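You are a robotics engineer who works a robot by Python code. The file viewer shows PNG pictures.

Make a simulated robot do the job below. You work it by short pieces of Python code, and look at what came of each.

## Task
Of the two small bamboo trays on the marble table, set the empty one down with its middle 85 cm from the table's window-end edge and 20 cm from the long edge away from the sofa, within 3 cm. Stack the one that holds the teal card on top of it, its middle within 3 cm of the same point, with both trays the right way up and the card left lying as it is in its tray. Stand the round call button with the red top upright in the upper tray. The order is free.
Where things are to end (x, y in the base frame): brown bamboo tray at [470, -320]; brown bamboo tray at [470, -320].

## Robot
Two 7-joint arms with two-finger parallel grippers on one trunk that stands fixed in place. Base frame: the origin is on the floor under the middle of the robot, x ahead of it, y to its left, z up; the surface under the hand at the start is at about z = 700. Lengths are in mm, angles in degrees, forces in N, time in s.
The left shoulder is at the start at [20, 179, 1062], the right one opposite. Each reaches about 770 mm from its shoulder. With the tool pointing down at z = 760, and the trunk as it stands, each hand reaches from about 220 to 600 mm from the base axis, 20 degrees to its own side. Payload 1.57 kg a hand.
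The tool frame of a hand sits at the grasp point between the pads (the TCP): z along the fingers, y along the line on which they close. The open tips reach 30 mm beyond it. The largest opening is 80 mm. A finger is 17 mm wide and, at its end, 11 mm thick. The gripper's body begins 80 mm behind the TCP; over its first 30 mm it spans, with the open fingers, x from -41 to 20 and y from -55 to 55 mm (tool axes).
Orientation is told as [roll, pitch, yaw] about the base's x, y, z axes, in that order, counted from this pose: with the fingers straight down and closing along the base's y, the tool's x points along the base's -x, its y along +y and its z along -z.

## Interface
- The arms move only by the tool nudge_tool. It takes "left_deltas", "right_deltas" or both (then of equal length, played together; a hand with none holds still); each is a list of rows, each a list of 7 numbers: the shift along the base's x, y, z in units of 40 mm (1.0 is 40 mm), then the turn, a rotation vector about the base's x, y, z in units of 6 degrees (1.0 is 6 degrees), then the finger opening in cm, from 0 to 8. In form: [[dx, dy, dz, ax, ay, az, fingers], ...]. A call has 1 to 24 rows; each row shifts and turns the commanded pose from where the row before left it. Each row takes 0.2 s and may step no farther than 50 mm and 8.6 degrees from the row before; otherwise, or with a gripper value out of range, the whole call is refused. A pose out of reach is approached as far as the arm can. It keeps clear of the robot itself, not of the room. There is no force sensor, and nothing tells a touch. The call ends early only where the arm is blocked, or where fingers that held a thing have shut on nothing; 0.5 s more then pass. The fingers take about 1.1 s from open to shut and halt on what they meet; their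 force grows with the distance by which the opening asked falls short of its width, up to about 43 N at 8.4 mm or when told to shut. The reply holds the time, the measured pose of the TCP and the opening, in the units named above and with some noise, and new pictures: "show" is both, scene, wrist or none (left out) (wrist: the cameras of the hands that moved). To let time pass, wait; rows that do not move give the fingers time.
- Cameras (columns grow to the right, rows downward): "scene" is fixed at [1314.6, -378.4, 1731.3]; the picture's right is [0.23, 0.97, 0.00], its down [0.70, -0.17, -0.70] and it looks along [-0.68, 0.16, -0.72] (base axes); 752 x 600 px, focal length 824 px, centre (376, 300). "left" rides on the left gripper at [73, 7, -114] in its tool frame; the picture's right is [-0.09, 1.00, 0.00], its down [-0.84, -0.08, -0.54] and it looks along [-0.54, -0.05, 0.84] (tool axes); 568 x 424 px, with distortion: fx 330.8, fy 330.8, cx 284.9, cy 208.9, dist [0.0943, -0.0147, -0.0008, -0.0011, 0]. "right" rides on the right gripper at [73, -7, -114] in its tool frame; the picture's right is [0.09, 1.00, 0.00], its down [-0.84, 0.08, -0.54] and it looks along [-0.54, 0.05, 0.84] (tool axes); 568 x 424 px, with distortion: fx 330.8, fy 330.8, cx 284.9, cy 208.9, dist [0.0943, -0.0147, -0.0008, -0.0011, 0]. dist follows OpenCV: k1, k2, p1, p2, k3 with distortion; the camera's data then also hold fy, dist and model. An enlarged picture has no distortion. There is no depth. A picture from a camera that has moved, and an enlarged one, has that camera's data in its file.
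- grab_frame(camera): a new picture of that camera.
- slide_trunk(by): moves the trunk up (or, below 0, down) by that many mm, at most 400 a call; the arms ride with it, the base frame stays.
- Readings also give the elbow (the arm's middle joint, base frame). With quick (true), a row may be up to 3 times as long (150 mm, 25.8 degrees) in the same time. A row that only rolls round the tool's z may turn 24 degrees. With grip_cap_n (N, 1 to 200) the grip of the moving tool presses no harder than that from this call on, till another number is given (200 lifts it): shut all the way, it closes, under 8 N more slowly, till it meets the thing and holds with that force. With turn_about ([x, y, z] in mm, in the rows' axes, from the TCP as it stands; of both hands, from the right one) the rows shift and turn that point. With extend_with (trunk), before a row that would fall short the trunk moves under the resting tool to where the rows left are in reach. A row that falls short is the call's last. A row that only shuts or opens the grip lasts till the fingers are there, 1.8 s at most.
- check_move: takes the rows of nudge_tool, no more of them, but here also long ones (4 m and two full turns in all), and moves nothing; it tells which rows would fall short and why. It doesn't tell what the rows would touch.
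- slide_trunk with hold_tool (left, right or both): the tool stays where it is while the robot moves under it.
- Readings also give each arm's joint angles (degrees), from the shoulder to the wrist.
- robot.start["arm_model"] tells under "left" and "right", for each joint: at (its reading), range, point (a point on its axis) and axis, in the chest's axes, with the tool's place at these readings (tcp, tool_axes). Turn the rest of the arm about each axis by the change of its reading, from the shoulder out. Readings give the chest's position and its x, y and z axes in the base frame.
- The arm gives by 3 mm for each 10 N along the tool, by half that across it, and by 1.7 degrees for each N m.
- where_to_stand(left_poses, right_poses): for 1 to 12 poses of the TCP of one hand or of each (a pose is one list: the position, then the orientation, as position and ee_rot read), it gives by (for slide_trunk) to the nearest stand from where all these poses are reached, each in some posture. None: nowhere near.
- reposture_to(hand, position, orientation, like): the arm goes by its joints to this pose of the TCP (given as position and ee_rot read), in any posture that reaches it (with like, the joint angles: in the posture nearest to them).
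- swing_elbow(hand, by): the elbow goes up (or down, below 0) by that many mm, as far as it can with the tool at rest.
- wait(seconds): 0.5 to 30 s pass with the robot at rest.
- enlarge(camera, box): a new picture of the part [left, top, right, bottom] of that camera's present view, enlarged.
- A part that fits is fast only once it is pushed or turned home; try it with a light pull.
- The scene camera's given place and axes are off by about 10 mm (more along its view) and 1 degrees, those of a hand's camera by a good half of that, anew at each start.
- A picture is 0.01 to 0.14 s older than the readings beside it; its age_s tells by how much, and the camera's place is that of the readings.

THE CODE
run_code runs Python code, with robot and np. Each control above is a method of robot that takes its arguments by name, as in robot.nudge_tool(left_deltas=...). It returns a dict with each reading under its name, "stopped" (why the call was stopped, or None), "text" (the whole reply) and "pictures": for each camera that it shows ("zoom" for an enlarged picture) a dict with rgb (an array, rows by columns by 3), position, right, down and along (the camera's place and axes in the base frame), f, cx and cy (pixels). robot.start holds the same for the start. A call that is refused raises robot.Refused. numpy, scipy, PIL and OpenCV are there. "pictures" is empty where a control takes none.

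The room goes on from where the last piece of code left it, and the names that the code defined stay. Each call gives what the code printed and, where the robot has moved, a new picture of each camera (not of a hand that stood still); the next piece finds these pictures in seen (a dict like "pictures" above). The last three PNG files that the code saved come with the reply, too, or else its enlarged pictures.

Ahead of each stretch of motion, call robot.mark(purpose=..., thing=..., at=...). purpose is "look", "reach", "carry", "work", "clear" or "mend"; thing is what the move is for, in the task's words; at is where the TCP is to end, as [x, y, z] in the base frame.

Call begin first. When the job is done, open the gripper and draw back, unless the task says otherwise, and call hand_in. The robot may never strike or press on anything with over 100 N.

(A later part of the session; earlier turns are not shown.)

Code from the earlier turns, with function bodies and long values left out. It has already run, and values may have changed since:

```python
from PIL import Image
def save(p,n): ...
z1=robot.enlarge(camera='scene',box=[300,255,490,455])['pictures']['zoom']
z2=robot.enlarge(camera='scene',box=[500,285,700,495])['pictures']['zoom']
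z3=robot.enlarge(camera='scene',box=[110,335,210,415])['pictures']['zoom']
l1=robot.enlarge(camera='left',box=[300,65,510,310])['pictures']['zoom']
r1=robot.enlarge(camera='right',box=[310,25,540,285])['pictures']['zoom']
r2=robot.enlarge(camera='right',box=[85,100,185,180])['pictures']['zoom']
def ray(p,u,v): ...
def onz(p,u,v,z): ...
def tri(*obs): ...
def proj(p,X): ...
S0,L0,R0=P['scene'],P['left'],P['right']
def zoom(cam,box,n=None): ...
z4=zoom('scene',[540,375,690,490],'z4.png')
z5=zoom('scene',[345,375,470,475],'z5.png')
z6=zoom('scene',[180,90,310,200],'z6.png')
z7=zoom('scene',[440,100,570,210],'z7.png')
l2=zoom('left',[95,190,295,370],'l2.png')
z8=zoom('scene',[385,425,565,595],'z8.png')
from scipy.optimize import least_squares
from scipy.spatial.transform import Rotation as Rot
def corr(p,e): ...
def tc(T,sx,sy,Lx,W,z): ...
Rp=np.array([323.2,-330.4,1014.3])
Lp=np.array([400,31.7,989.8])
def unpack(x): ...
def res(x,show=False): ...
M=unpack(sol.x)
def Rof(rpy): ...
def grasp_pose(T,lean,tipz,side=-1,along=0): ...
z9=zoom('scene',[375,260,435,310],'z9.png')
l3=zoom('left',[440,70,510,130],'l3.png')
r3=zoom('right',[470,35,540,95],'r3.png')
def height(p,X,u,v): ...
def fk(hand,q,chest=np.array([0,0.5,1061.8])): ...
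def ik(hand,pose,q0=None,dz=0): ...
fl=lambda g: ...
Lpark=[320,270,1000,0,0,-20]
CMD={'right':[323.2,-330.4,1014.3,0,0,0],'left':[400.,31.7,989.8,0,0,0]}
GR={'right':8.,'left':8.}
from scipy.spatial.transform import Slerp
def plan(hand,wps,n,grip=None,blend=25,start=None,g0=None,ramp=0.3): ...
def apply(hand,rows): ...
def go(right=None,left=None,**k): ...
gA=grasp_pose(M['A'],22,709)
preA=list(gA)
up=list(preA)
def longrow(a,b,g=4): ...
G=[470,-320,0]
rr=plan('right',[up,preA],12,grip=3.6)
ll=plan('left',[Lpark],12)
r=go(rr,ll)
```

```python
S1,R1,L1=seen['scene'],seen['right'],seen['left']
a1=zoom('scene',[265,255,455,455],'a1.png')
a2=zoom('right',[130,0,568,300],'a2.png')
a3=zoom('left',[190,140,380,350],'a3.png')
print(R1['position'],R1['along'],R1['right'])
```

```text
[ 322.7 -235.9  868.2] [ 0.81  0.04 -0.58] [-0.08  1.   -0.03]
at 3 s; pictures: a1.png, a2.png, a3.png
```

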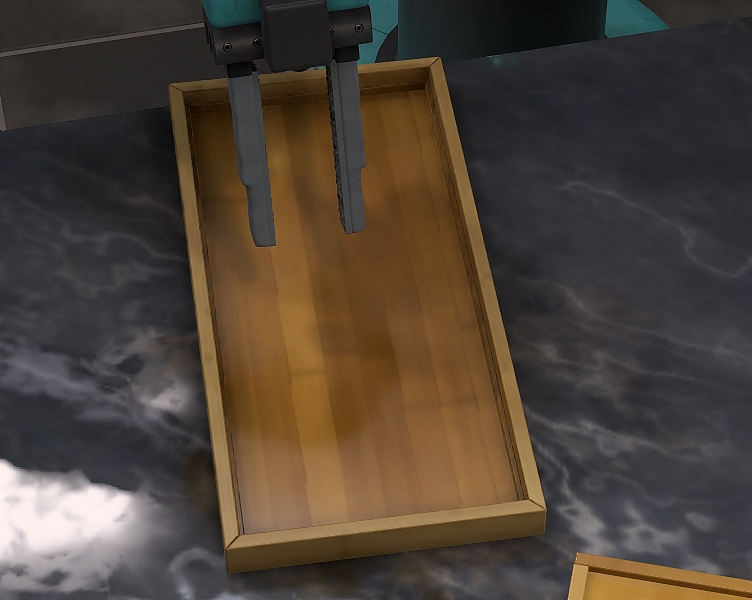

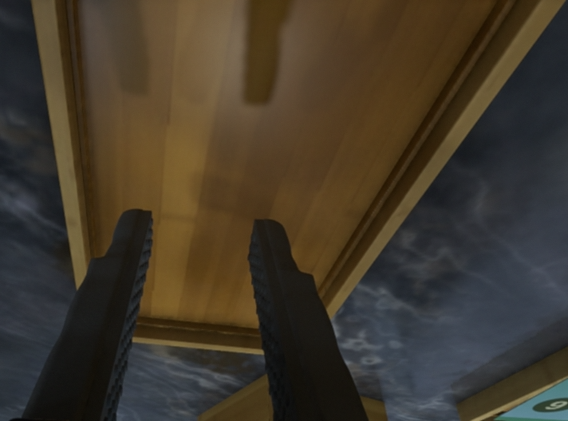

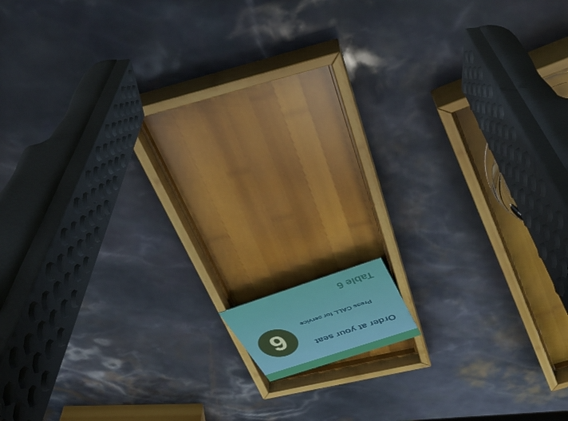

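```python
def fit_tray(p,px,z,e=None):
    pc=corr(p,M['S'] if e is None else e);ks=list(px)
    f=lambda T:np.concatenate([proj(pc,tc(T,*k,M['Lx'],M['W'],z))-px[k] for k in ks])
    s=least_squares(f,[470,-200,0]);return s.x,s.fun
A1,e=fit_tray(a1,{(-1,-1):(168,84),(-1,1):(441,57),(1,-1):(225,549),(1,1):(547,510)},720.2);print(A1,e)
ac=corr(a2,M['R'])
def loc(T,X):
    return Rof([0,0,-T[2]]).apply(np.array(X)-[T[0],T[1],0])
for q in [(33,0),(54,145),(76,290),(57,0),(568,4),(334,320),(200,348)]:
    print(q,loc(A1,onz(ac,*q,720.2)))
pc=corr(a1,M['S']);Rr=Rof(r['right_ee_rot']);pr=np.array(r['right_position'])
for s in(-1,1): print(proj(pc,pr+Rr.apply([8,s*17.9,-30])),proj(ac,pr+Rr.apply([-8,s*17.9,-30])))
lc=corr(a3,M['L'])
for k in [(-1,1),(1,-1),(1,1)]: print(proj(lc,tc(M['B'],*k,M['Lx'],M['W'],720.2)))
```

```text
[ 447.17 -212.9    -3.85] [ 0.28  0.15  0.06 -0.77 -0.31  0.75  0.02 -0.33]
(33, 0) [-56.68 -79.87 720.2 ]
(54, 145) [ -1.42 -80.82 720.2 ]
(76, 290) [105.76 -82.04 720.2 ]
(57, 0) [-57.82 -72.4  720.2 ]
(568, 4) [-80.29  81.57 720.2 ]
(334, 320) [109.15  81.15 720.2 ]
(200, 348) [165.73   1.38 720.2 ]
[277.55 244.01] [155.99 208.95]
[344.58 233.37] [254.41 216.63]
[334.32  49.48]
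[260.65 399.47]
[428.84 365.93]
at 3 s; pictures: none, as the robot has not moved
```

```python
A1[1]-=0.5;A1[2]=-4.0
gA=grasp_pose(A1,22,709);w=list(gA);w[2]+=38;w[0]-=3
robot.mark(purpose='reach',thing='empty bamboo tray',at=fl(np.round(gA[:3])))
rr=plan('right',[w,gA],9,blend=14)
print(np.cumsum(np.array(rr)[:,:3]*40,0)+CMD['right'][:3])
r=go(rr)
```

```text
[[ 432.49 -232.21  786.36]
 [ 431.66 -241.89  784.37]
 [ 430.43 -256.17  781.44]
 [ 429.19 -270.6   778.48]
 [ 428.3  -282.94  773.81]
 [ 428.58 -288.25  763.4 ]
 [ 429.7  -288.43  748.96]
 [ 430.48 -288.43  739.08]
 [ 430.66 -288.43  736.82]]
t: 5.0
left_position: [320.3, 268.9, 1001.8]
left_ee_rot: [0.1, 0.0, -20.2]
left_gripper_width: 80.5
left_joint angles: [107.6, 69.3, -79.6, 115.5, 108.1, -111.2, 30.0]
left_elbow: [138.1, 442.7, 1104.8]
right_position: [428.9, -289.8, 741.5]
right_ee_rot: [-0.5, -22.2, -3.9]
right_gripper_width: 35.7
right_joint angles: [77.2, 68.1, -100.0, 109.7, 58.0, -58.0, 56.6]
right_elbow: [150.0, -440.4, 1024.0]
right joints allow a turn about the tool's z of: [120.0, -240.0]
trunk travel left (down, up): [-115.0, 455.0]
chest position: [-1.9, -0.8, 1063.4]
chest axes: [[1.0, 0.0, 0.0009], [0.0, 1.0, -0.0005], [-0.0009, 0.0005, 1.0]]
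stopped None cmd [ 430.66 -288.43  736.82    0.    -22.     -4.  ]
at 5 s; pictures: scene, right
```

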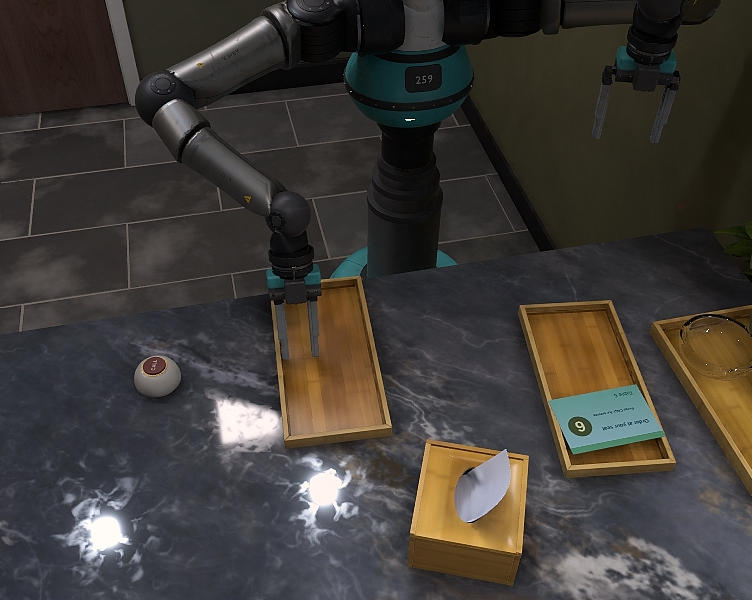

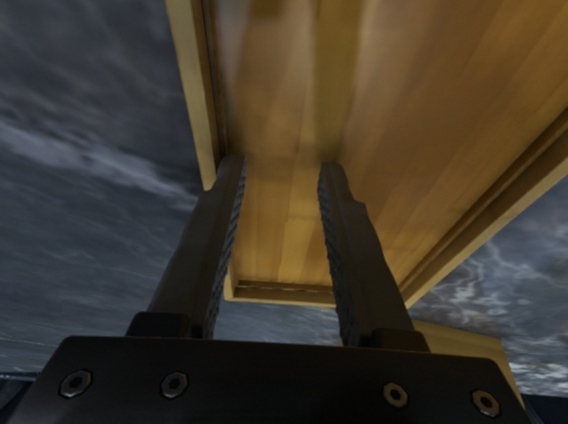

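```python
S2,R2=seen['scene'],seen['right']
b1=zoom('scene',[235,260,425,460],'b1.png')
b2=zoom('right',[150,60,410,260],'b2.png')
b3=zoom('scene',[255,315,345,385],'b3.png')
```

```text
at 5 s; pictures: b1.png, b2.png, b3.png
```

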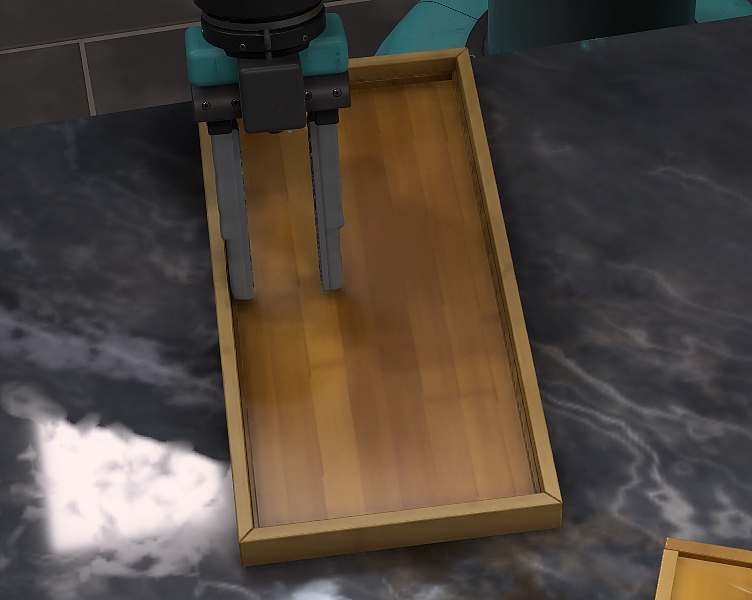

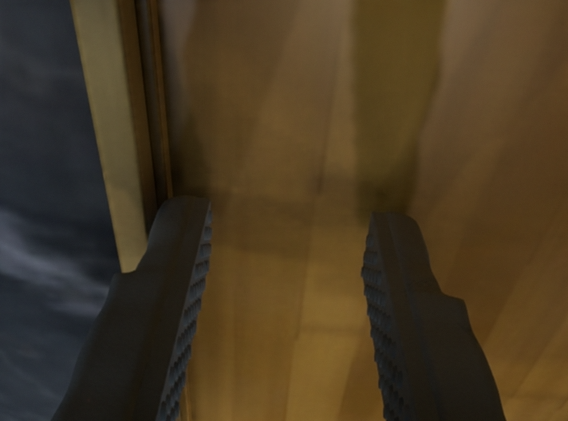

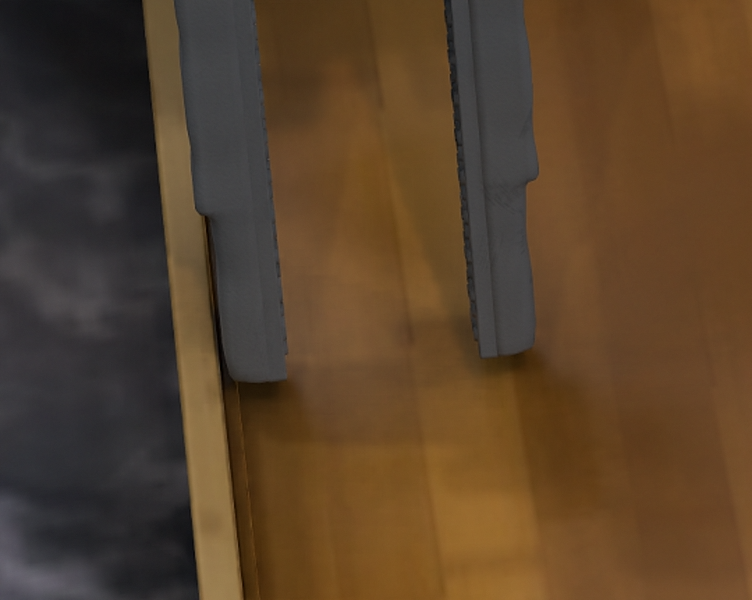

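```python
A2,e=fit_tray(b1,{(-1,1):(468,47),(1,-1):(239,541),(1,1):(563,502)},720.2);print(A2,e)
bc=corr(b2,M['R'])
for q in [(73,0),(121,268),(120,0),(146,230)]:
    print(q,loc(A2,onz(bc,*q,720.2)))
for z in (712,710,708):
  print(z,[loc(A2,onz(bc,*q,z)) for q in [(137,0),(156,200),(150,0),(168,195)]])
for z in (708,706,704):
  print(z,[loc(A2,onz(bc,*q,z)) for q in [(160,0),(174,195)]])
Rr=Rof(r['right_ee_rot']);pr=np.array(r['right_position'])
for y in (-29,-17.9,17.9,29): print(loc(A2,pr+Rr.apply([-8,y,-30])),proj(bc,pr+Rr.apply([-8,y,-30])),proj(corr(b3,M['S']),pr+Rr.apply([8,y,-30])))
rc=corr(R2,M['R'])
print([loc(A2,onz(rc,*q,720.2)) for q in [(225,299),(330,306),(409,307),(568,168)]])
```

```text
[ 443.36 -249.84   -3.85] [ 0.36 -0.92 -0.33  0.96  0.03 -0.36]
(73, 0) [-61.41 -77.59 720.2 ]
(121, 268) [  5.62 -78.55 720.2 ]
(120, 0) [-62.15 -70.19 720.2 ]
(146, 230) [ -8.51 -71.36 720.2 ]
712 [array([-57.32, -69.48, 712.  ]), array([ -9.48, -70.39, 712.  ]), array([-57.54, -67.28, 712.  ]), array([-11.38, -67.58, 712.  ])]
710 [array([-56.07, -69.96, 710.  ]), array([ -7.37, -70.88, 710.  ]), array([-56.3 , -67.72, 710.  ]), array([ -9.3 , -68.02, 710.  ])]
708 [array([-54.83, -70.43, 708.  ]), array([ -5.26, -71.37, 708.  ]), array([-55.06, -68.15, 708.  ]), array([ -7.23, -68.46, 708.  ])]
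708 [array([-55.23, -66.4 , 708.  ]), array([ -7.39, -67.08, 708.  ])]
706 [array([-54.  , -66.81, 706.  ]), array([ -5.32, -67.5 , 706.  ])]
704 [array([-52.76, -67.22, 704.  ]), array([ -3.25, -67.92, 704.  ])]
[ -7.94 -70.1  710.94] [158.59 201.49] [234.25 381.87]
[ -7.9  -59.   710.85] [207.81 205.43] [292.21 375.81]
[ -7.75 -23.2  710.56] [364.63 217.97] [478.34 356.36]
[ -7.7  -12.11 710.47] [412.65 221.82] [535.82 350.36]
[array([160.11, -79.14, 720.2 ]), array([159.81,  13.05, 720.2 ]), array([146.94,  77.81, 720.2 ]), array([-26.74,  76.81, 720.2 ])]
at 5 s; pictures: none, as the robot has not moved
```

```python
p1=np.array([432.5,-230.0,786.9]);R1r=Rof([0,-21.9,-0.2])
for zf in (704,707,710):
    for nm,cam,p_,R_ in (('a2',ac,p1,R1r),('b2',bc,pr,Rr)):
        out=[]
        for x,y in ((-8,18),(8,18),(8,27)):
            X=p_+R_.apply([x,y,-30]);X[2]=2*zf-X[2];out.append(proj(cam,X))
        print(zf,nm,out)
b4=zoom('right',[195,120,285,190]);b5=zoom('right',[285,125,375,195])
def bright(p,n,g=1.8): Image.fromarray(np.clip(np.asarray(p['rgb'])*float(g),0,255).astype(np.uint8)).save(n)
bright(b4,'b4.png');bright(b5,'b5.png')
b6=zoom('left',[0,150,200,400],'b6.png')
```

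```text
704 a2 [array([248.67,  64.59]), array([244.17,  85.71]), array([260.89,  87.21])]
704 b2 [array([364.26, 177.61]), array([355.15, 202.7 ]), array([389.27, 205.86])]
707 a2 [array([248.92,  71.09]), array([244.34,  92.09]), array([261.31,  93.6 ])]
707 b2 [array([364.62, 195.64]), array([355.3 , 219.65]), array([390.08, 222.85])]
710 a2 [array([249.19,  77.79]), array([244.52,  98.65]), array([261.75, 100.18])]
710 b2 [array([364.99, 214.43]), array([355.45, 237.27]), array([390.91, 240.5 ])]
at 5 s; pictures: b4.png, b5.png, b6.png
```

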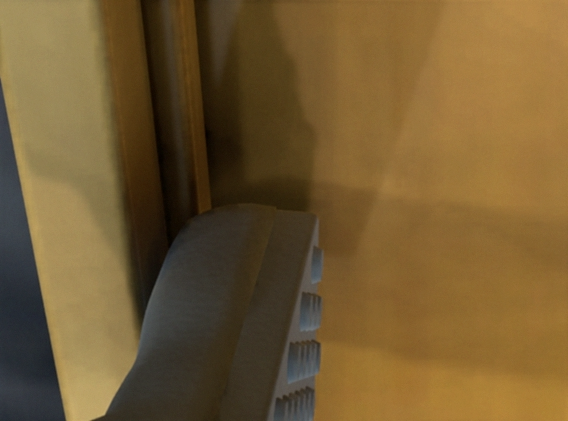

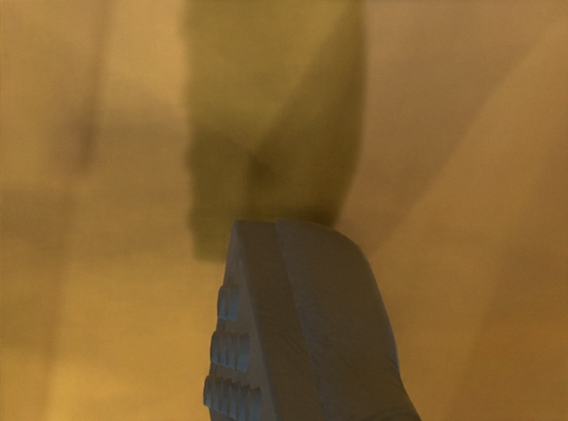

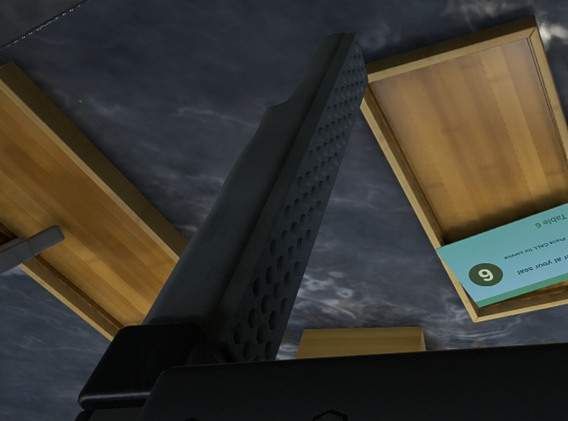

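```python
A2g=np.array([441.5,-248.8,-3.9])
gA=grasp_pose(A2g,22,715.3);print(np.array(gA))
robot.mark(purpose='mend',thing='empty bamboo tray',at=fl(np.round(gA[:3])))
w1=list(CMD['right']);w1[2]=768;w1[0]-=3
w2=list(gA);w2[2]=767
rr=plan('right',[w1,w2],6,blend=8)
print(np.cumsum(np.array(rr)[:,:3]*40,0)+CMD['right'][:3])
r=go(rr)
```

```text
[ 425.12 -323.86  743.12    0.    -22.     -3.9 ]
[[ 430.26 -288.43  740.93]
 [ 428.9  -288.43  755.13]
 [ 427.54 -291.71  766.73]
 [ 426.43 -305.51  767.52]
 [ 425.41 -319.74  767.12]
 [ 425.12 -323.86  767.  ]]
t: 6.6
left_position: [320.6, 269.4, 1001.9]
left_ee_rot: [0.1, 0.1, -20.2]
left_gripper_width: 80.5
left_joint angles: [107.7, 69.3, -79.5, 115.4, 108.1, -111.3, 30.0]
left_elbow: [138.1, 442.7, 1104.8]
right_position: [425.8, -323.6, 765.9]
right_ee_rot: [0.0, -22.0, -3.9]
right_gripper_width: 35.7
right_joint angles: [79.2, 74.1, -97.5, 109.9, 63.9, -58.5, 48.1]
right_elbow: [123.0, -451.9, 1038.5]
right joints allow a turn about the tool's z of: [120.0, -220.0]
trunk travel left (down, up): [-115.0, 455.0]
chest position: [-0.2, -1.1, 1061.6]
chest axes: [[1.0, 0.0, 0.0], [0.0, 1.0, 0.0], [0.0, 0.0, 1.0]]
stopped None cmd [ 425.12 -323.86  767.      0.    -22.     -3.9 ]
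at 7 s; pictures: scene, right
```

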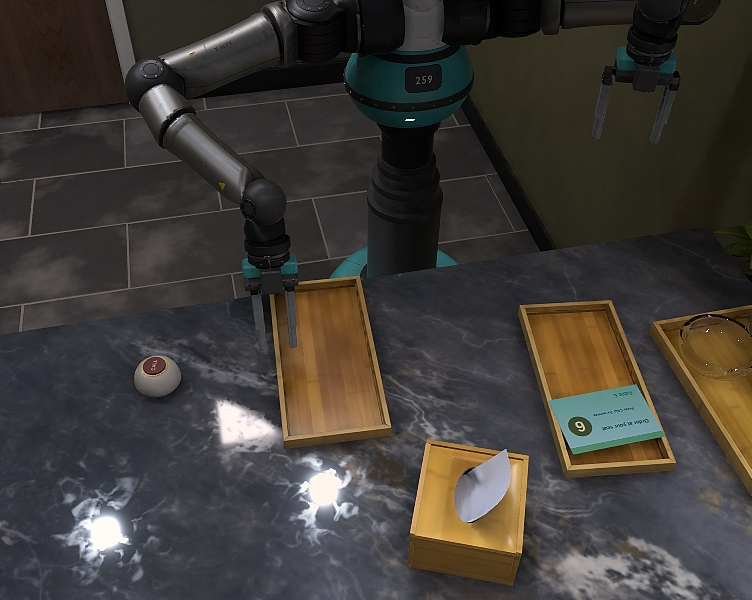

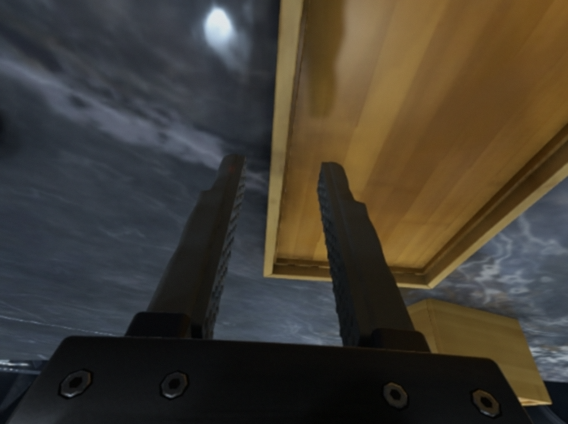

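```python
S3,R3=seen['scene'],seen['right'];r3_=r
c1=zoom('scene',[235,260,425,460],'c1.png')
c2=zoom('right',[240,150,460,315],'c2.png')
c3=zoom('right',[220,0,420,190],'c3.png')
```

```text
at 7 s; pictures: c1.png, c2.png, c3.png
```

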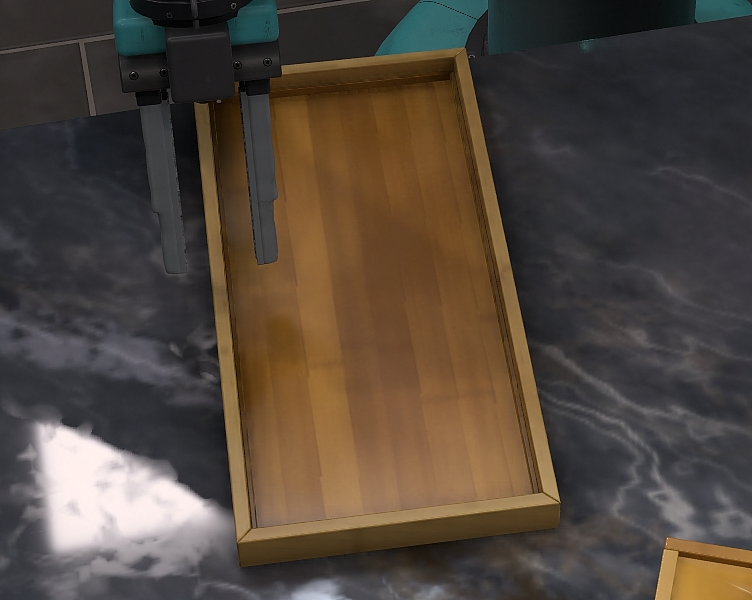

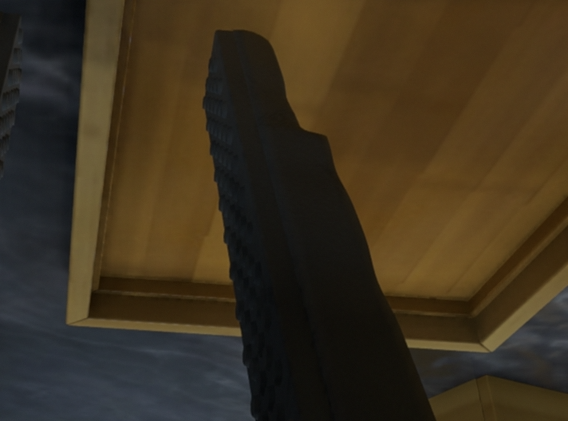

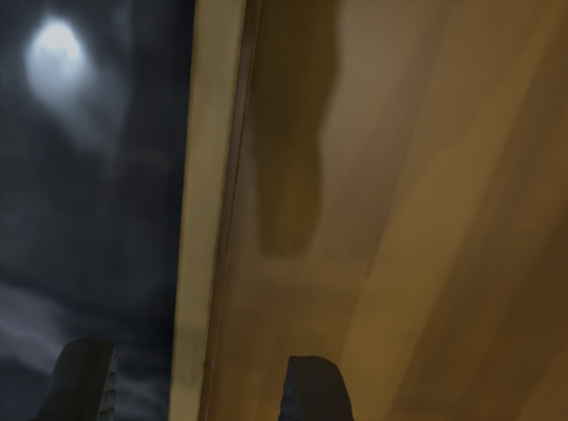

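```python
def corr(p,e):
    B=np.array([p['right'],p['down'],p['along']],float).T
    U,_,Vt=np.linalg.svd(B);B=U@Vt
    B2=B@Rot.from_rotvec(np.radians(e[3:6])).as_matrix()
    q={k:v for k,v in p.items() if k!='rgb'};q['position']=np.array(p['position'])+B@e[:3];q['right'],q['down'],q['along']=B2.T
    if len(e)>6:
        q['f']=p['f']*(1+e[6]/100)
        if 'fy' in q:q['fy']=q['f']
    return q
PAR={};PRI={}
def par(n,v,s=None,mu=None):
    PAR[n]=np.atleast_1d(np.array(v,float))
    if s is not None: PRI[n]=(PAR[n].copy() if mu is None else np.array(mu),np.array(s,float))
par('S',np.zeros(7),[8,8,14,.8,.8,.8,.5]);par('L',np.zeros(7),[4,4,6,.5,.5,.5,.5]);par('R',np.zeros(7),[4,4,6,.5,.5,.5,.5])
for v in ('R0','R1','R3','L0','L1'): par(v,np.zeros(7),[.5,.5,.5,.12,.12,.12,.001])
par('A',M['A']);par('A1',A1);par('A3',A2);par('B',M['B']);par('dim',[330,160,720,700,707]);par('q',M['pts'].ravel());par('fg',[7.5,30],[1,1])
C=lambda n,sx,sy,k=2:(lambda m:tc(m[n],sx,sy,m['dim'][0],m['dim'][1],m['dim'][k]))
Q=lambda i:(lambda m:m['q'][3*i:3*i+3])
def Fg(p,rpy,sx,y,mirror=False):
    R=Rof(rpy).as_matrix()
    def f(m):
        X=np.array(p)+R@[sx*m['fg'][0],y,-m['fg'][1]]
        if mirror:X[2]=2*m['dim'][4]-X[2]
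        return X
    return f
Z=[0,0,0];p3=[425.8,-323.6,765.9];o3=[0,-22,-3.9];o1=[0,-21.9,-.3]
OBS=[('S',z1,151,82,C('A',-1,-1)),('S',z1,418,45,C('A',-1,1)),('S',z5,70,363,C('A',1,-1)),('S',z5,696,256,C('A',1,1)),
 ('S',z5,71,411,C('A',1,-1,3)),('S',z5,690,305,C('A',1,1,3)),
 ('R0',r1,253,28,C('A',-1,-1)),('R0',r3,403,146,C('A',-1,1)),('R0',r1,171,388,C('A',1,-1)),
 ('L0',l2,109,135,C('A',1,-1)),('L0',l2,360,119,C('A',1,1)),
 ('S',z2,147,57,C('B',-1,-1)),('S',z2,408,43,C('B',-1,1)),('S',z4,138,490,C('B',1,-1)),('S',z4,683,450,C('B',1,1)),
 ('S',z4,127,529,C('B',1,-1,3)),('S',z4,666,490,C('B',1,1,3)),
 ('L0',l1,178,26,C('B',-1,-1,3)),('L0',l3,385,128,C('B',-1,1)),('L0',l3,322,97,C('B',-1,1,3)),('L0',l1,135,390,C('B',1,-1)),('L0',l1,302,394,C('B',1,1)),
 ('L1',a3,263,399,C('B',1,-1)),('L1',a3,431,366,C('B',1,1)),('L1',a3,339,51,C('B',-1,1)),
 ('S',z4,39,141,Q(0)),('L0',l1,150,288,Q(0)),('S',z4,167,409,Q(1)),('L0',l1,153,373,Q(1)),('S',z4,201,269,Q(2)),('L0',l1,184,334,Q(2)),('R0',R0,512,305,Q(2)),('L1',a3,276,342,Q(2)),
 ('S',z3,333,225,Q(3)),('R0',r2,243,271,Q(3)),
 ('S',z8,206,50,Q(4)),('L0',l2,241,290,Q(4)),('S',z8,566,108,Q(5)),('L0',l2,461,336,Q(5)),
 ('S',a1,168,84,C('A1',-1,-1)),('S',a1,441,57,C('A1',-1,1)),('S',a1,225,549,C('A1',1,-1)),('S',a1,547,510,C('A1',1,1)),
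 ('S',c1,466,48,C('A3',-1,1)),('S',c1,237,542,C('A3',1,-1)),('S',c1,561,502,C('A3',1,1)),
 ('R3',c2,66,325,C('A3',1,-1)),('R3',c2,492,352,C('A3',1,1))]
OBS=[o+(.5,) for o in OBS]
OBS+=[('S',z6,257,536,Fg(Rp,Z,1,-40),1),('S',z6,563,497,Fg(Rp,Z,1,40),1),('S',z7,215,549,Fg(Lp,Z,1,-40),1),('S',z7,499,509,Fg(Lp,Z,1,40),1),
 ('S',a1,275,245,Fg(p1,o1,1,-18.4),.6),('S',a1,346,233,Fg(p1,o1,1,18.4),.6),('S',c1,186,273,Fg(p3,o3,1,-18.4),.6),('S',c1,258,264,Fg(p3,o3,1,18.4),.6),
 ('L0',l1,237,152,Fg(Lp,Z,-1,40.5),2),('L0',l1,235,204,Fg(Lp,Z,1,40.5),3),('R0',r1,236,225,Fg(Rp,Z,-1,40.5),1.5),
 ('R3',c3,289,356,Fg(p3,o3,-1,18.4),1.5),('R3',c3,115,342,Fg(p3,o3,-1,-18.4),1.5),
 ('R3',c3,260,256,Fg(p3,o3,1,18.4,True),1.5),('R1',a2,245,102,Fg(p1,o1,1,18.4,True),1.5)]
# points on edges: view, picture, u, v, two ends
EDG=[('R1',a2,*q,C('A1',-.4,-1),C('A1',1,-1)) for q in [(33,0),(54,145),(76,290)]]+[('R1',a2,*q,C('A1',-.4,1),C('A1',1,1)) for q in [(568,4),(334,320)]]+[('R1',a2,200,348,C('A1',1,-1),C('A1',1,1))]
EDG+=[('R3',c3,*q,C('A3',-.4,-1),C('A3',1,-1)) for q in [(195,0),(169,420)]]+[('R3',R3,568,175,C('A3',0,1),C('A3',1,1))]
def ecam(m,v): return m['S'] if v=='S' else m[v[0]]+m[v]
def BA(show=False):
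    ks=list(PAR);ix=np.cumsum([0]+[len(PAR[k]) for k in ks])
    un=lambda x:{k:x[ix[i]:ix[i+1]] for i,k in enumerate(ks)}
    def f(x,show=False):
        m=un(x);r=[];cc={}
        def cam(v,p):
            if id(p) not in cc: cc[id(p)]=corr(p,ecam(m,v))
            return cc[id(p)]
        for v,p,u,w,X,sg in OBS:
            e=(proj(cam(v,p),X(m))-[u,w])*(824.2 if v=='S' else 330.8)/p['f'];r+=list(e/sg)
            if show and np.abs(e/sg).max()>1.5: print(v,u,w,e)
        for v,p,u,w,X,Y in EDG:
            a,b=proj(cam(v,p),X(m)),proj(cam(v,p),Y(m));d=(b-a)/np.linalg.norm(b-a)
            e=(d[0]*(w-a[1])-d[1]*(u-a[0]))*(824.2 if v=='S' else 330.8)/p['f'];r.append(e/1.)
            if show: print('edge',v,u,w,round(e,2))
        for k,(mu,s) in PRI.items(): r+=list((m[k]-mu)/s)
        return np.array(r)
    s=least_squares(f,np.concatenate([PAR[k] for k in ks]),loss='soft_l1',max_nfev=30,x_scale='jac');f(s.x,show)
    m=un(s.x);PAR.update(m);return m,un(np.sqrt(np.diag(np.linalg.pinv(s.jac.T@s.jac))))
m2,sd2=BA(True)
for k in m2: print(k,m2[k],'+-',sd2[k] if k!='q' else '')
```

```text
R0 403 146 [ 0.83 -0.02]
R3 260 256 [ 4.95 -0.65]
edge R1 33 0 0.01
edge R1 54 145 1.08
edge R1 76 290 1.42
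edge R1 568 4 -0.59
edge R1 334 320 -1.01
edge R1 200 348 -0.2
edge R3 195 0 0.18
edge R3 169 420 -0.4
edge R3 568 175 1.05
S [-2.48 -3.52  2.8   0.13  0.25 -0.76  0.05] +- [3.87 3.43 6.1  0.14 0.17 0.12 0.44]
L [-2.92 -1.19 -6.48 -0.01 -0.05  0.25  0.06] +- [1.2  1.26 2.36 0.18 0.17 0.19 0.45]
R [ 1.1   0.55 -4.07  0.12 -0.27  0.32 -0.17] +- [0.73 1.17 1.85 0.19 0.17 0.18 0.43]
R0 [-0.13 -0.06 -0.13  0.02 -0.09 -0.01 -0.  ] +- [0.47 0.47 0.51 0.1  0.12 0.11 0.  ]
R1 [ 0.13 -0.27  0.5   0.02  0.03 -0.03  0.  ] +- [0.46 0.54 0.76 0.11 0.11 0.12 0.  ]
R3 [ 0.02  0.39 -0.29 -0.04  0.03  0.06 -0.  ] +- [0.44 0.57 0.58 0.11 0.11 0.12 0.  ]
L0 [ 0.04 -0.05 -0.09 -0.    0.03  0.04 -0.  ] +- [0.48 0.48 0.5  0.09 0.1  0.11 0.  ]
L1 [-0.07  0.03  0.06  0.   -0.04 -0.02  0.  ] +- [0.49 0.48 0.5  0.09 0.1  0.11 0.  ]
A [ 453.56 -153.11   -0.93] +- [0.78 0.56 0.18]
A1 [ 448.16 -212.41   -4.11] +- [0.91 0.51 0.2 ]
A3 [ 444.62 -250.56   -3.98] +- [0.9  0.47 0.2 ]
B [589.23 148.95  -7.96] +- [1.13 1.01 0.17]
dim [328.81 160.41 720.67 699.81 712.26] +- [0.84 0.44 1.35 1.54 1.4 ]
q [ 618.89   64.1   722.15  718.36   64.09  722.29  673.77   93.13  721.66
  432.88 -517.55  739.87  690.23 -152.61  788.48  746.3   -25.01  788.96] +- 
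fg [ 8.11 29.97] +- [0.73 0.94]
at 7 s; pictures: none, as the robot has not moved
```

```python
M['S']=m2['S'];M['R']=m2['R'];M['L']=m2['L'];M['Lx'],M['W']=m2['dim'][:2]
A3=m2['A3'];cc=corr(c2,m2['R']+m2['R3'])
for z in (720.7,):
    print(z,[loc(A3,onz(cc,*q,z)) for q in [(88,318),(481,342)]])
for z in (714,712,710,708):
    print('ledge',z,[loc(A3,onz(cc,*q,z)) for q in [(92,292),(99,289),(472,315)]])
for z in (710,708,706,704,702):
    print('floor',z,[loc(A3,onz(cc,*q,z)) for q in [(101,276),(470,300)]],loc(m2['A'],onz(corr(z9,m2['S']),369,251,z)))
c4=zoom('right',[250,240,340,300]);bright(c4,'c4.png',1.5)
c5=zoom('right',[385,240,465,300]);bright(c5,'c5.png',1.5)
```

```text
720.7 [array([156.95, -72.19, 720.7 ]), array([156.15,  72.21, 720.7 ])]
ledge 714 [array([149.46, -71.49, 714.  ]), array([146.69, -69.15, 714.  ]), array([148.11,  66.81, 714.  ])]
ledge 712 [array([153.6 , -71.38, 712.  ]), array([150.79, -69.  , 712.  ]), array([152.23,  68.99, 712.  ])]
ledge 710 [array([157.73, -71.27, 710.  ]), array([154.88, -68.86, 710.  ]), array([156.34,  71.17, 710.  ])]
ledge 708 [array([161.87, -71.16, 708.  ]), array([158.98, -68.71, 708.  ]), array([160.46,  73.35, 708.  ])]
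floor 710 [array([144.42, -68.76, 710.  ]), array([144.21,  65.25, 710.  ])] [-149.48   68.32  710.  ]
floor 708 [array([148.36, -68.62, 708.  ]), array([148.15,  67.35, 708.  ])] [-151.45   68.87  708.  ]
floor 706 [array([152.31, -68.47, 706.  ]), array([152.09,  69.44, 706.  ])] [-153.43   69.42  706.  ]
floor 704 [array([156.25, -68.32, 704.  ]), array([156.03,  71.53, 704.  ])] [-155.41   69.97  704.  ]
floor 702 [array([160.2 , -68.17, 702.  ]), array([159.97,  73.62, 702.  ])] [-157.38   70.52  702.  ]
at 7 s; pictures: c4.png, c5.png
```

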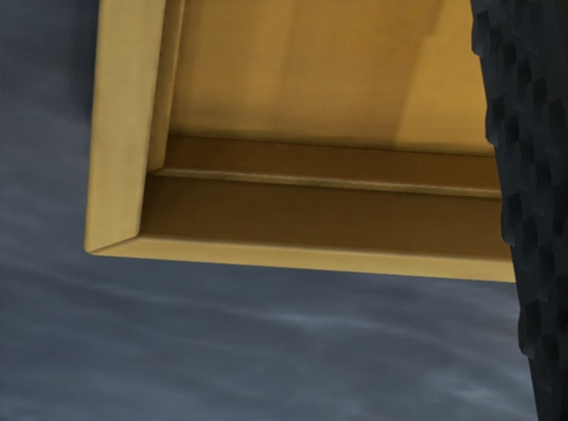

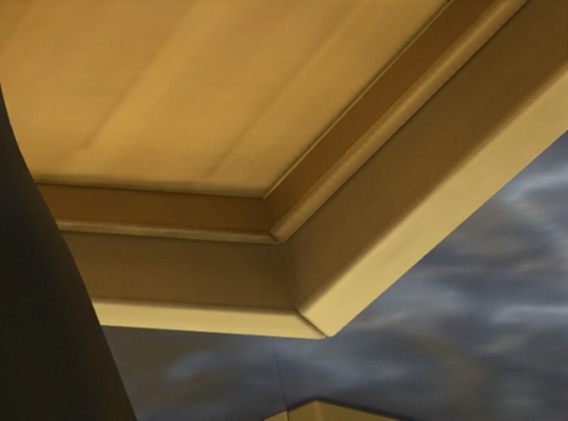

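```python
A3g=np.array([444.6,-250.0,-4.0])
gA=grasp_pose(A3g,22,714.3,along=4);print(np.array(gA))
robot.mark(purpose='reach',thing='empty bamboo tray',at=fl(np.round(gA[:3])))
rr=plan('right',[gA],4)+[[0,0,0,0,0,0,0]]
r=go(rr)
d1=zoom('right',[235,110,335,185]);bright(d1,'d1.png',1.5)
d2=zoom('scene',[235,320,325,390]);bright(d2,'d2.png',1.5)
d3=zoom('scene',[235,260,425,460],'d3.png')
```

```text
[ 432.08 -325.31  742.12    0.    -22.     -4.  ]
t: 8.5
left_position: [320.6, 269.3, 1001.9]
left_ee_rot: [0.1, 0.1, -20.2]
left_gripper_width: 80.5
left_joint angles: [107.7, 69.3, -79.5, 115.4, 108.1, -111.3, 30.0]
left_elbow: [138.1, 442.7, 1104.8]
right_position: [432.1, -326.6, 742.6]
right_ee_rot: [0.0, -22.0, -4.2]
right_gripper_width: 7.5
right_joint angles: [76.4, 71.6, -98.2, 105.6, 62.6, -55.0, 48.1]
right_elbow: [132.5, -444.7, 1033.1]
right joints allow a turn about the tool's z of: [120.0, -230.0]
trunk travel left (down, up): [-115.0, 455.0]
chest position: [-0.2, -1.2, 1061.7]
chest axes: [[1.0, 0.0, 0.0], [0.0, 1.0, 0.0001], [0.0, -0.0001, 1.0]]
stopped None cmd [ 432.08 -325.31  742.12    0.    -22.     -4.  ]
at 8 s; pictures: scene, right, d1.png, d2.png, d3.png
```

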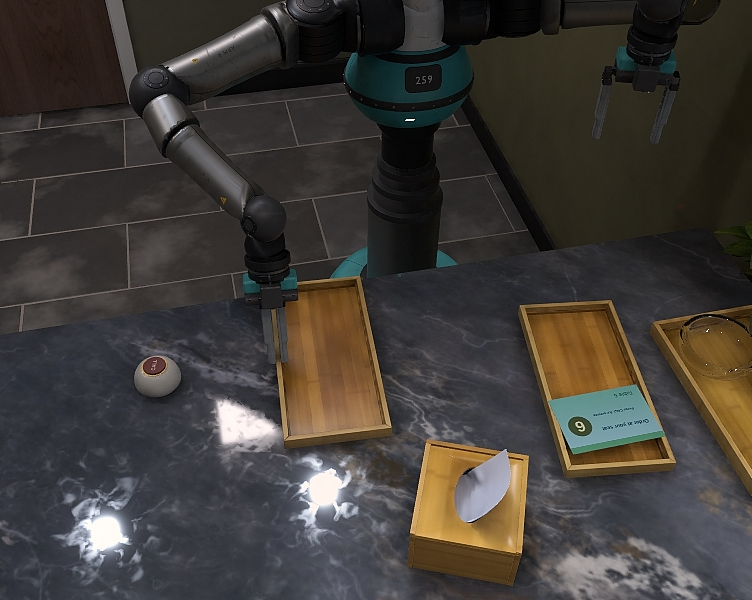

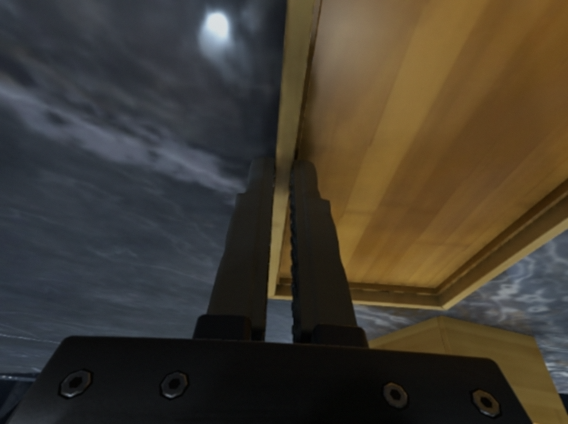

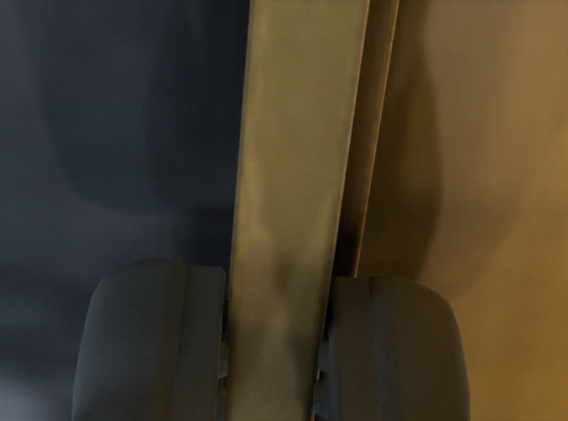

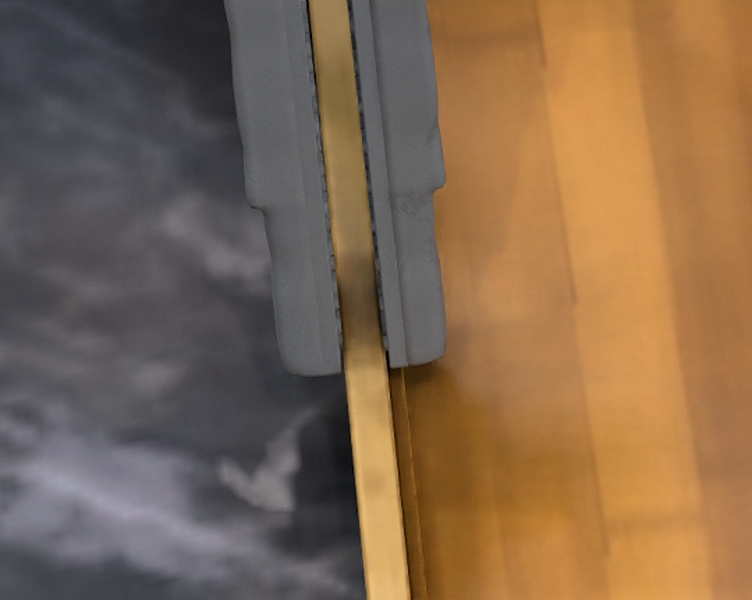

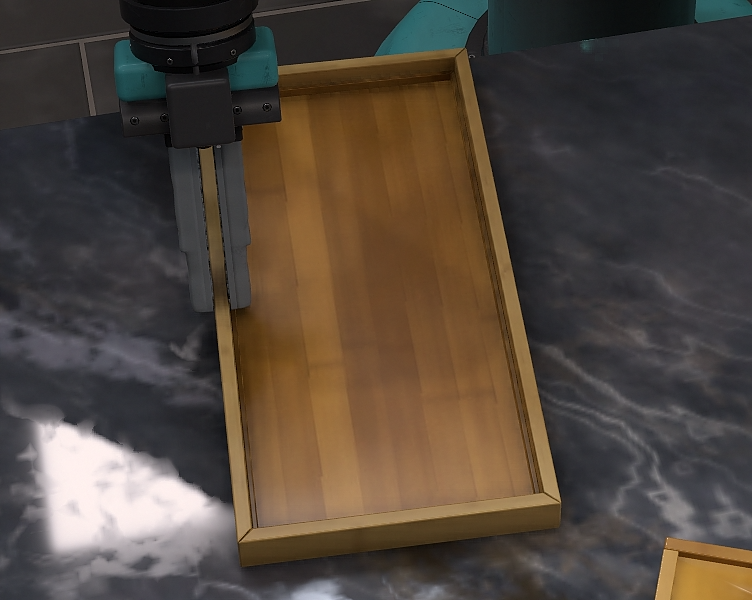

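```python
R4=seen['right'];r4_=r
e0=zoom('right',[250,200,500,340])
robot.mark(purpose='carry',thing='empty bamboo tray',at=[458,-396,742])
w=list(CMD['right']);w[2]+=22;w[1]-=6;w[0]+=2
r=go(plan('right',[w],5))
e1=zoom('right',[250,200,500,340],'e1.png');save(e0,'e0.png')
e2=zoom('scene',[235,250,425,450],'e2.png')
```

```text
t: 9.9
left_position: [320.8, 269.3, 1001.8]
left_ee_rot: [0.1, 0.1, -20.2]
left_gripper_width: 80.5
left_joint angles: [107.7, 69.3, -79.5, 115.4, 108.1, -111.3, 30.0]
left_elbow: [138.1, 442.7, 1104.8]
right_position: [433.3, -331.8, 765.2]
right_ee_rot: [-0.4, -21.8, -3.7]
right_gripper_width: 7.5
right_joint angles: [78.5, 73.1, -96.6, 106.9, 65.0, -58.2, 45.6]
right_elbow: [126.2, -448.7, 1037.5]
right joints allow a turn about the tool's z of: [130.0, -220.0]
trunk travel left (down, up): [-115.0, 455.0]
chest position: [-0.1, -1.2, 1061.6]
chest axes: [[1.0, 0.0, -0.0001], [0.0, 1.0, 0.0001], [0.0001, -0.0001, 1.0]]
stopped None cmd [ 434.08 -331.31  764.12    0.    -22.     -4.  ]
at 10 s; pictures: scene, right, e1.png, e0.png, e2.png
```

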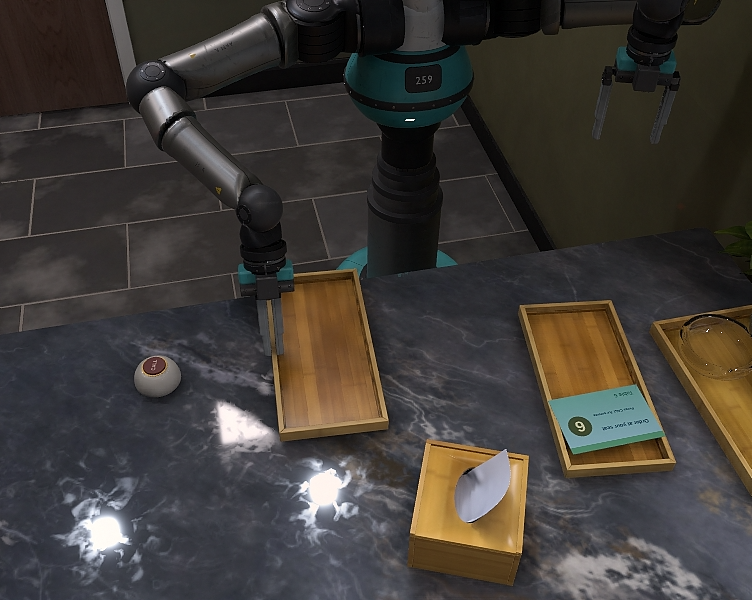

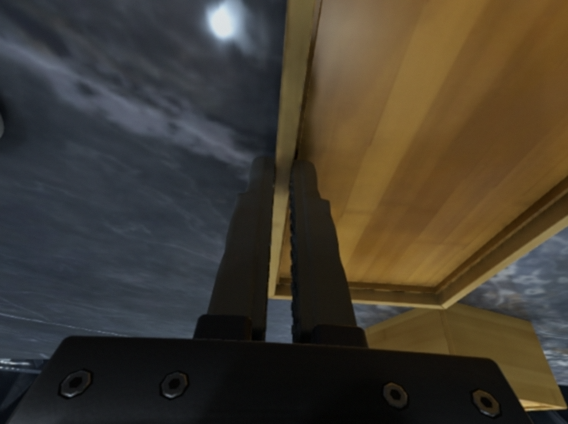

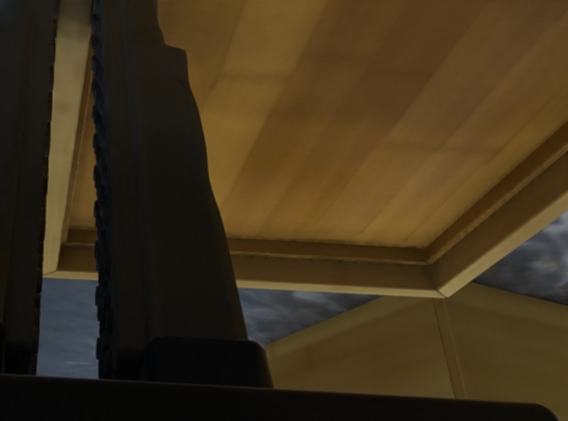

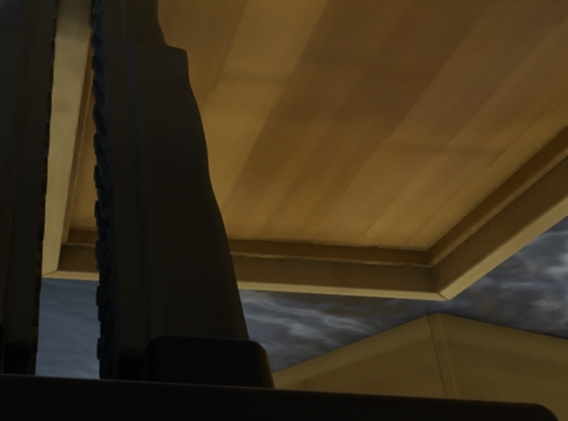

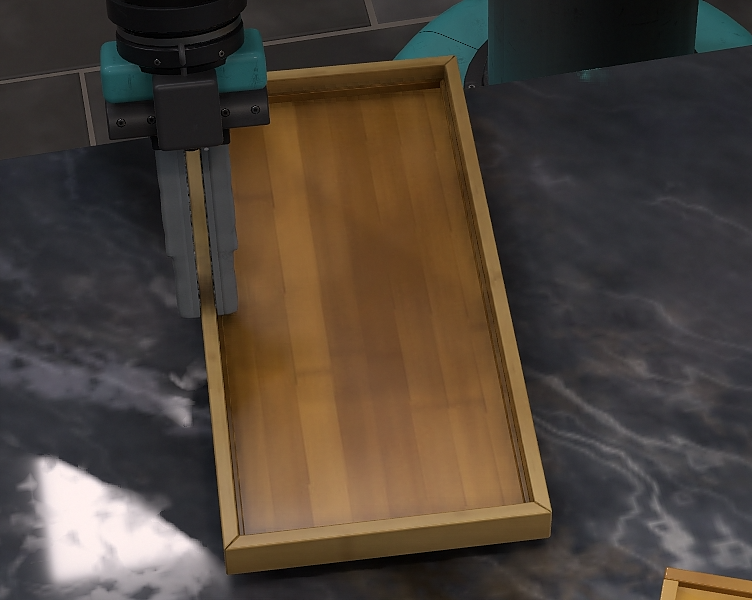

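```python
hl=loc(A3,[432.1,-326.6,742.6]);print(hl)
tgt=[471+hl[0],-320+hl[1]+0.8,742.0,0,-22,-0.1]
w=list(tgt);w[2]=761
r=go(plan('right',[w,tgt],9,blend=10,ramp=.4))
f1=zoom('scene',[195,275,385,475],'f1.png')
```

```text
[ -7.21 -76.72 742.6 ]
t: 12.0
left_position: [320.7, 269.4, 1001.9]
left_ee_rot: [0.1, 0.1, -20.2]
left_gripper_width: 80.5
left_joint angles: [107.7, 69.3, -79.5, 115.4, 108.1, -111.3, 30.0]
left_elbow: [138.1, 442.7, 1104.8]
right_position: [466.1, -397.0, 741.6]
right_ee_rot: [0.3, -21.9, -0.5]
right_gripper_width: 7.5
right_joint angles: [78.4, 70.9, -99.3, 87.4, 78.5, -48.7, 22.2]
right_elbow: [137.3, -444.1, 1032.2]
right joints allow a turn about the tool's z of: [150.0, -190.0]
trunk travel left (down, up): [-115.0, 455.0]
chest position: [-0.1, -1.1, 1061.6]
chest axes: [[1.0, 0.0, -0.0001], [0.0, 1.0, 0.0], [0.0001, 0.0, 1.0]]
stopped None cmd [ 463.79 -395.92  742.      0.    -22.     -0.1 ]
at 12 s; pictures: scene, right, f1.png
```

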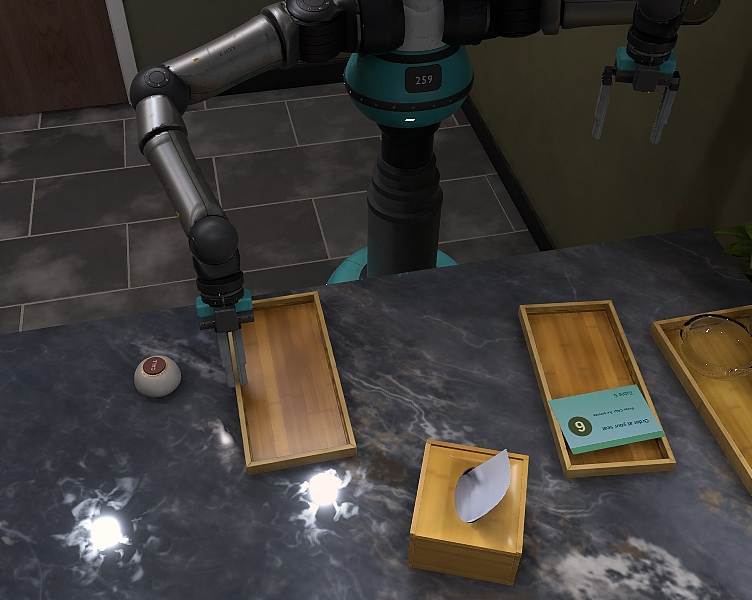

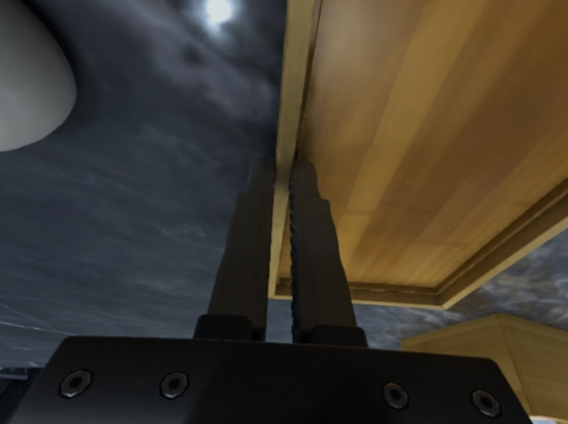

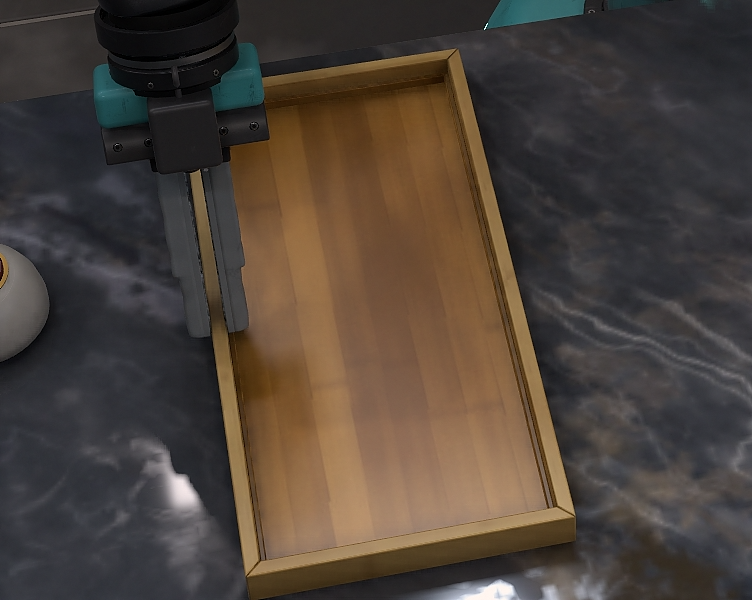

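```python
A4,e=fit_tray(f1,{(-1,1):(458,49),(1,-1):(246,576),(1,1):(575,516)},720.7);print(A4,e)
R5=seen['right'];r5_=r
assert np.linalg.norm(A4[:2]-[470,-320])<8
B0=m2['B'].copy()
gB=grasp_pose(B0,23,714.5,along=4);pB=list(gB);pB[2]+=26;pB[0]-=3
robot.mark(purpose='clear',thing='empty bamboo tray',at=[464,-390,785])
w1=list(CMD['right']);w1[2]+=55
w2=list(pB);w2[2]+=30;w2[1]-=25;w2[0]-=8
rr=plan('right',[w1,w2,pB],19,grip=3.6,blend=22,ramp=.25)
print(np.cumsum(np.array(rr)[:,:3]*40,0)+CMD['right'][:3])
ck=robot.check_move(right_deltas=rr)['text'];print(ck)
assert 'every row is in reach' in ck
r=go([[0,0,0,0,0,0,3.6]])
robot.mark(purpose='reach',thing='bamboo tray with the teal card',at=fl(np.round(gB[:3])))
r=go(rr)
g1=zoom('scene',[500,285,700,495],'g1.png')
g2=zoom('right',[200,100,480,330],'g2.png')
g3=zoom('scene',[195,280,385,480],'g3.png')
```

```text
[ 471.95 -319.79   -0.21] [ 0.1  -0.91 -0.55  0.54  0.48  0.02]
[[ 463.79 -395.92  744.49]
 [ 463.79 -395.92  756.71]
 [ 463.88 -395.5   779.78]
 [ 467.25 -379.89  796.47]
 [ 474.95 -344.24  797.13]
 [ 482.81 -307.85  797.22]
 [ 490.67 -271.46  797.31]
 [ 498.53 -235.07  797.4 ]
 [ 506.39 -198.68  797.49]
 [ 514.25 -162.29  797.58]
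 [ 522.11 -125.9   797.68]
 [ 529.97  -89.51  797.77]
 [ 537.83  -53.12  797.86]
 [ 545.69  -16.73  797.95]
 [ 553.51   19.48  798.04]
 [ 560.33   49.05  793.11]
 [ 565.1    65.52  779.19]
 [ 567.55   73.19  769.99]
 [ 568.05   74.75  768.12]]
every row is in reach
t: 12.7
left_position: [320.7, 269.4, 1001.8]
left_ee_rot: [0.1, 0.1, -20.2]
left_gripper_width: 80.5
left_joint angles: [107.6, 69.3, -79.5, 115.4, 108.1, -111.3, 30.0]
left_elbow: [138.1, 442.7, 1104.8]
right_position: [465.4, -396.3, 740.4]
right_ee_rot: [-0.2, -22.0, 0.0]
right_gripper_width: 36.3
right_joint angles: [78.3, 70.7, -99.5, 87.7, 77.7, -48.8, 22.8]
right_elbow: [139.0, -447.0, 1032.5]
right joints allow a turn about the tool's z of: [150.0, -190.0]
trunk travel left (down, up): [-115.0, 455.0]
chest position: [-0.1, -1.1, 1061.6]
chest axes: [[1.0, 0.0, -0.0001], [0.0, 1.0, 0.0], [0.0001, 0.0, 1.0]]
stopped None cmd [ 463.79 -395.92  742.      0.    -22.     -0.1 ]
t: 17.0
left_position: [320.7, 269.3, 1001.9]
left_ee_rot: [0.1, 0.1, -20.2]
left_gripper_width: 80.5
left_joint angles: [107.7, 69.2, -79.5, 115.3, 108.2, -111.4, 30.0]
left_elbow: [138.7, 441.8, 1104.8]
right_position: [569.6, 73.8, 768.9]
right_ee_rot: [-0.3, -22.8, -7.9]
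right_gripper_width: 36.3
right_joint angles: [79.6, -11.3, -94.3, 37.1, 64.9, -69.2, 62.5]
right_elbow: [294.2, -96.7, 1004.6]
right joints allow a turn about the tool's z of: [110.0, -230.0]
trunk travel left (down, up): [-115.0, 455.0]
chest position: [0.7, -0.2, 1061.6]
chest axes: [[1.0, 0.0, 0.0], [0.0, 1.0, 0.0001], [0.0, -0.0001, 1.0]]
stopped None cmd [568.05  74.75 768.12   0.   -23.    -7.96]
at 17 s; pictures: scene, right, g1.png, g2.png, g3.png
```

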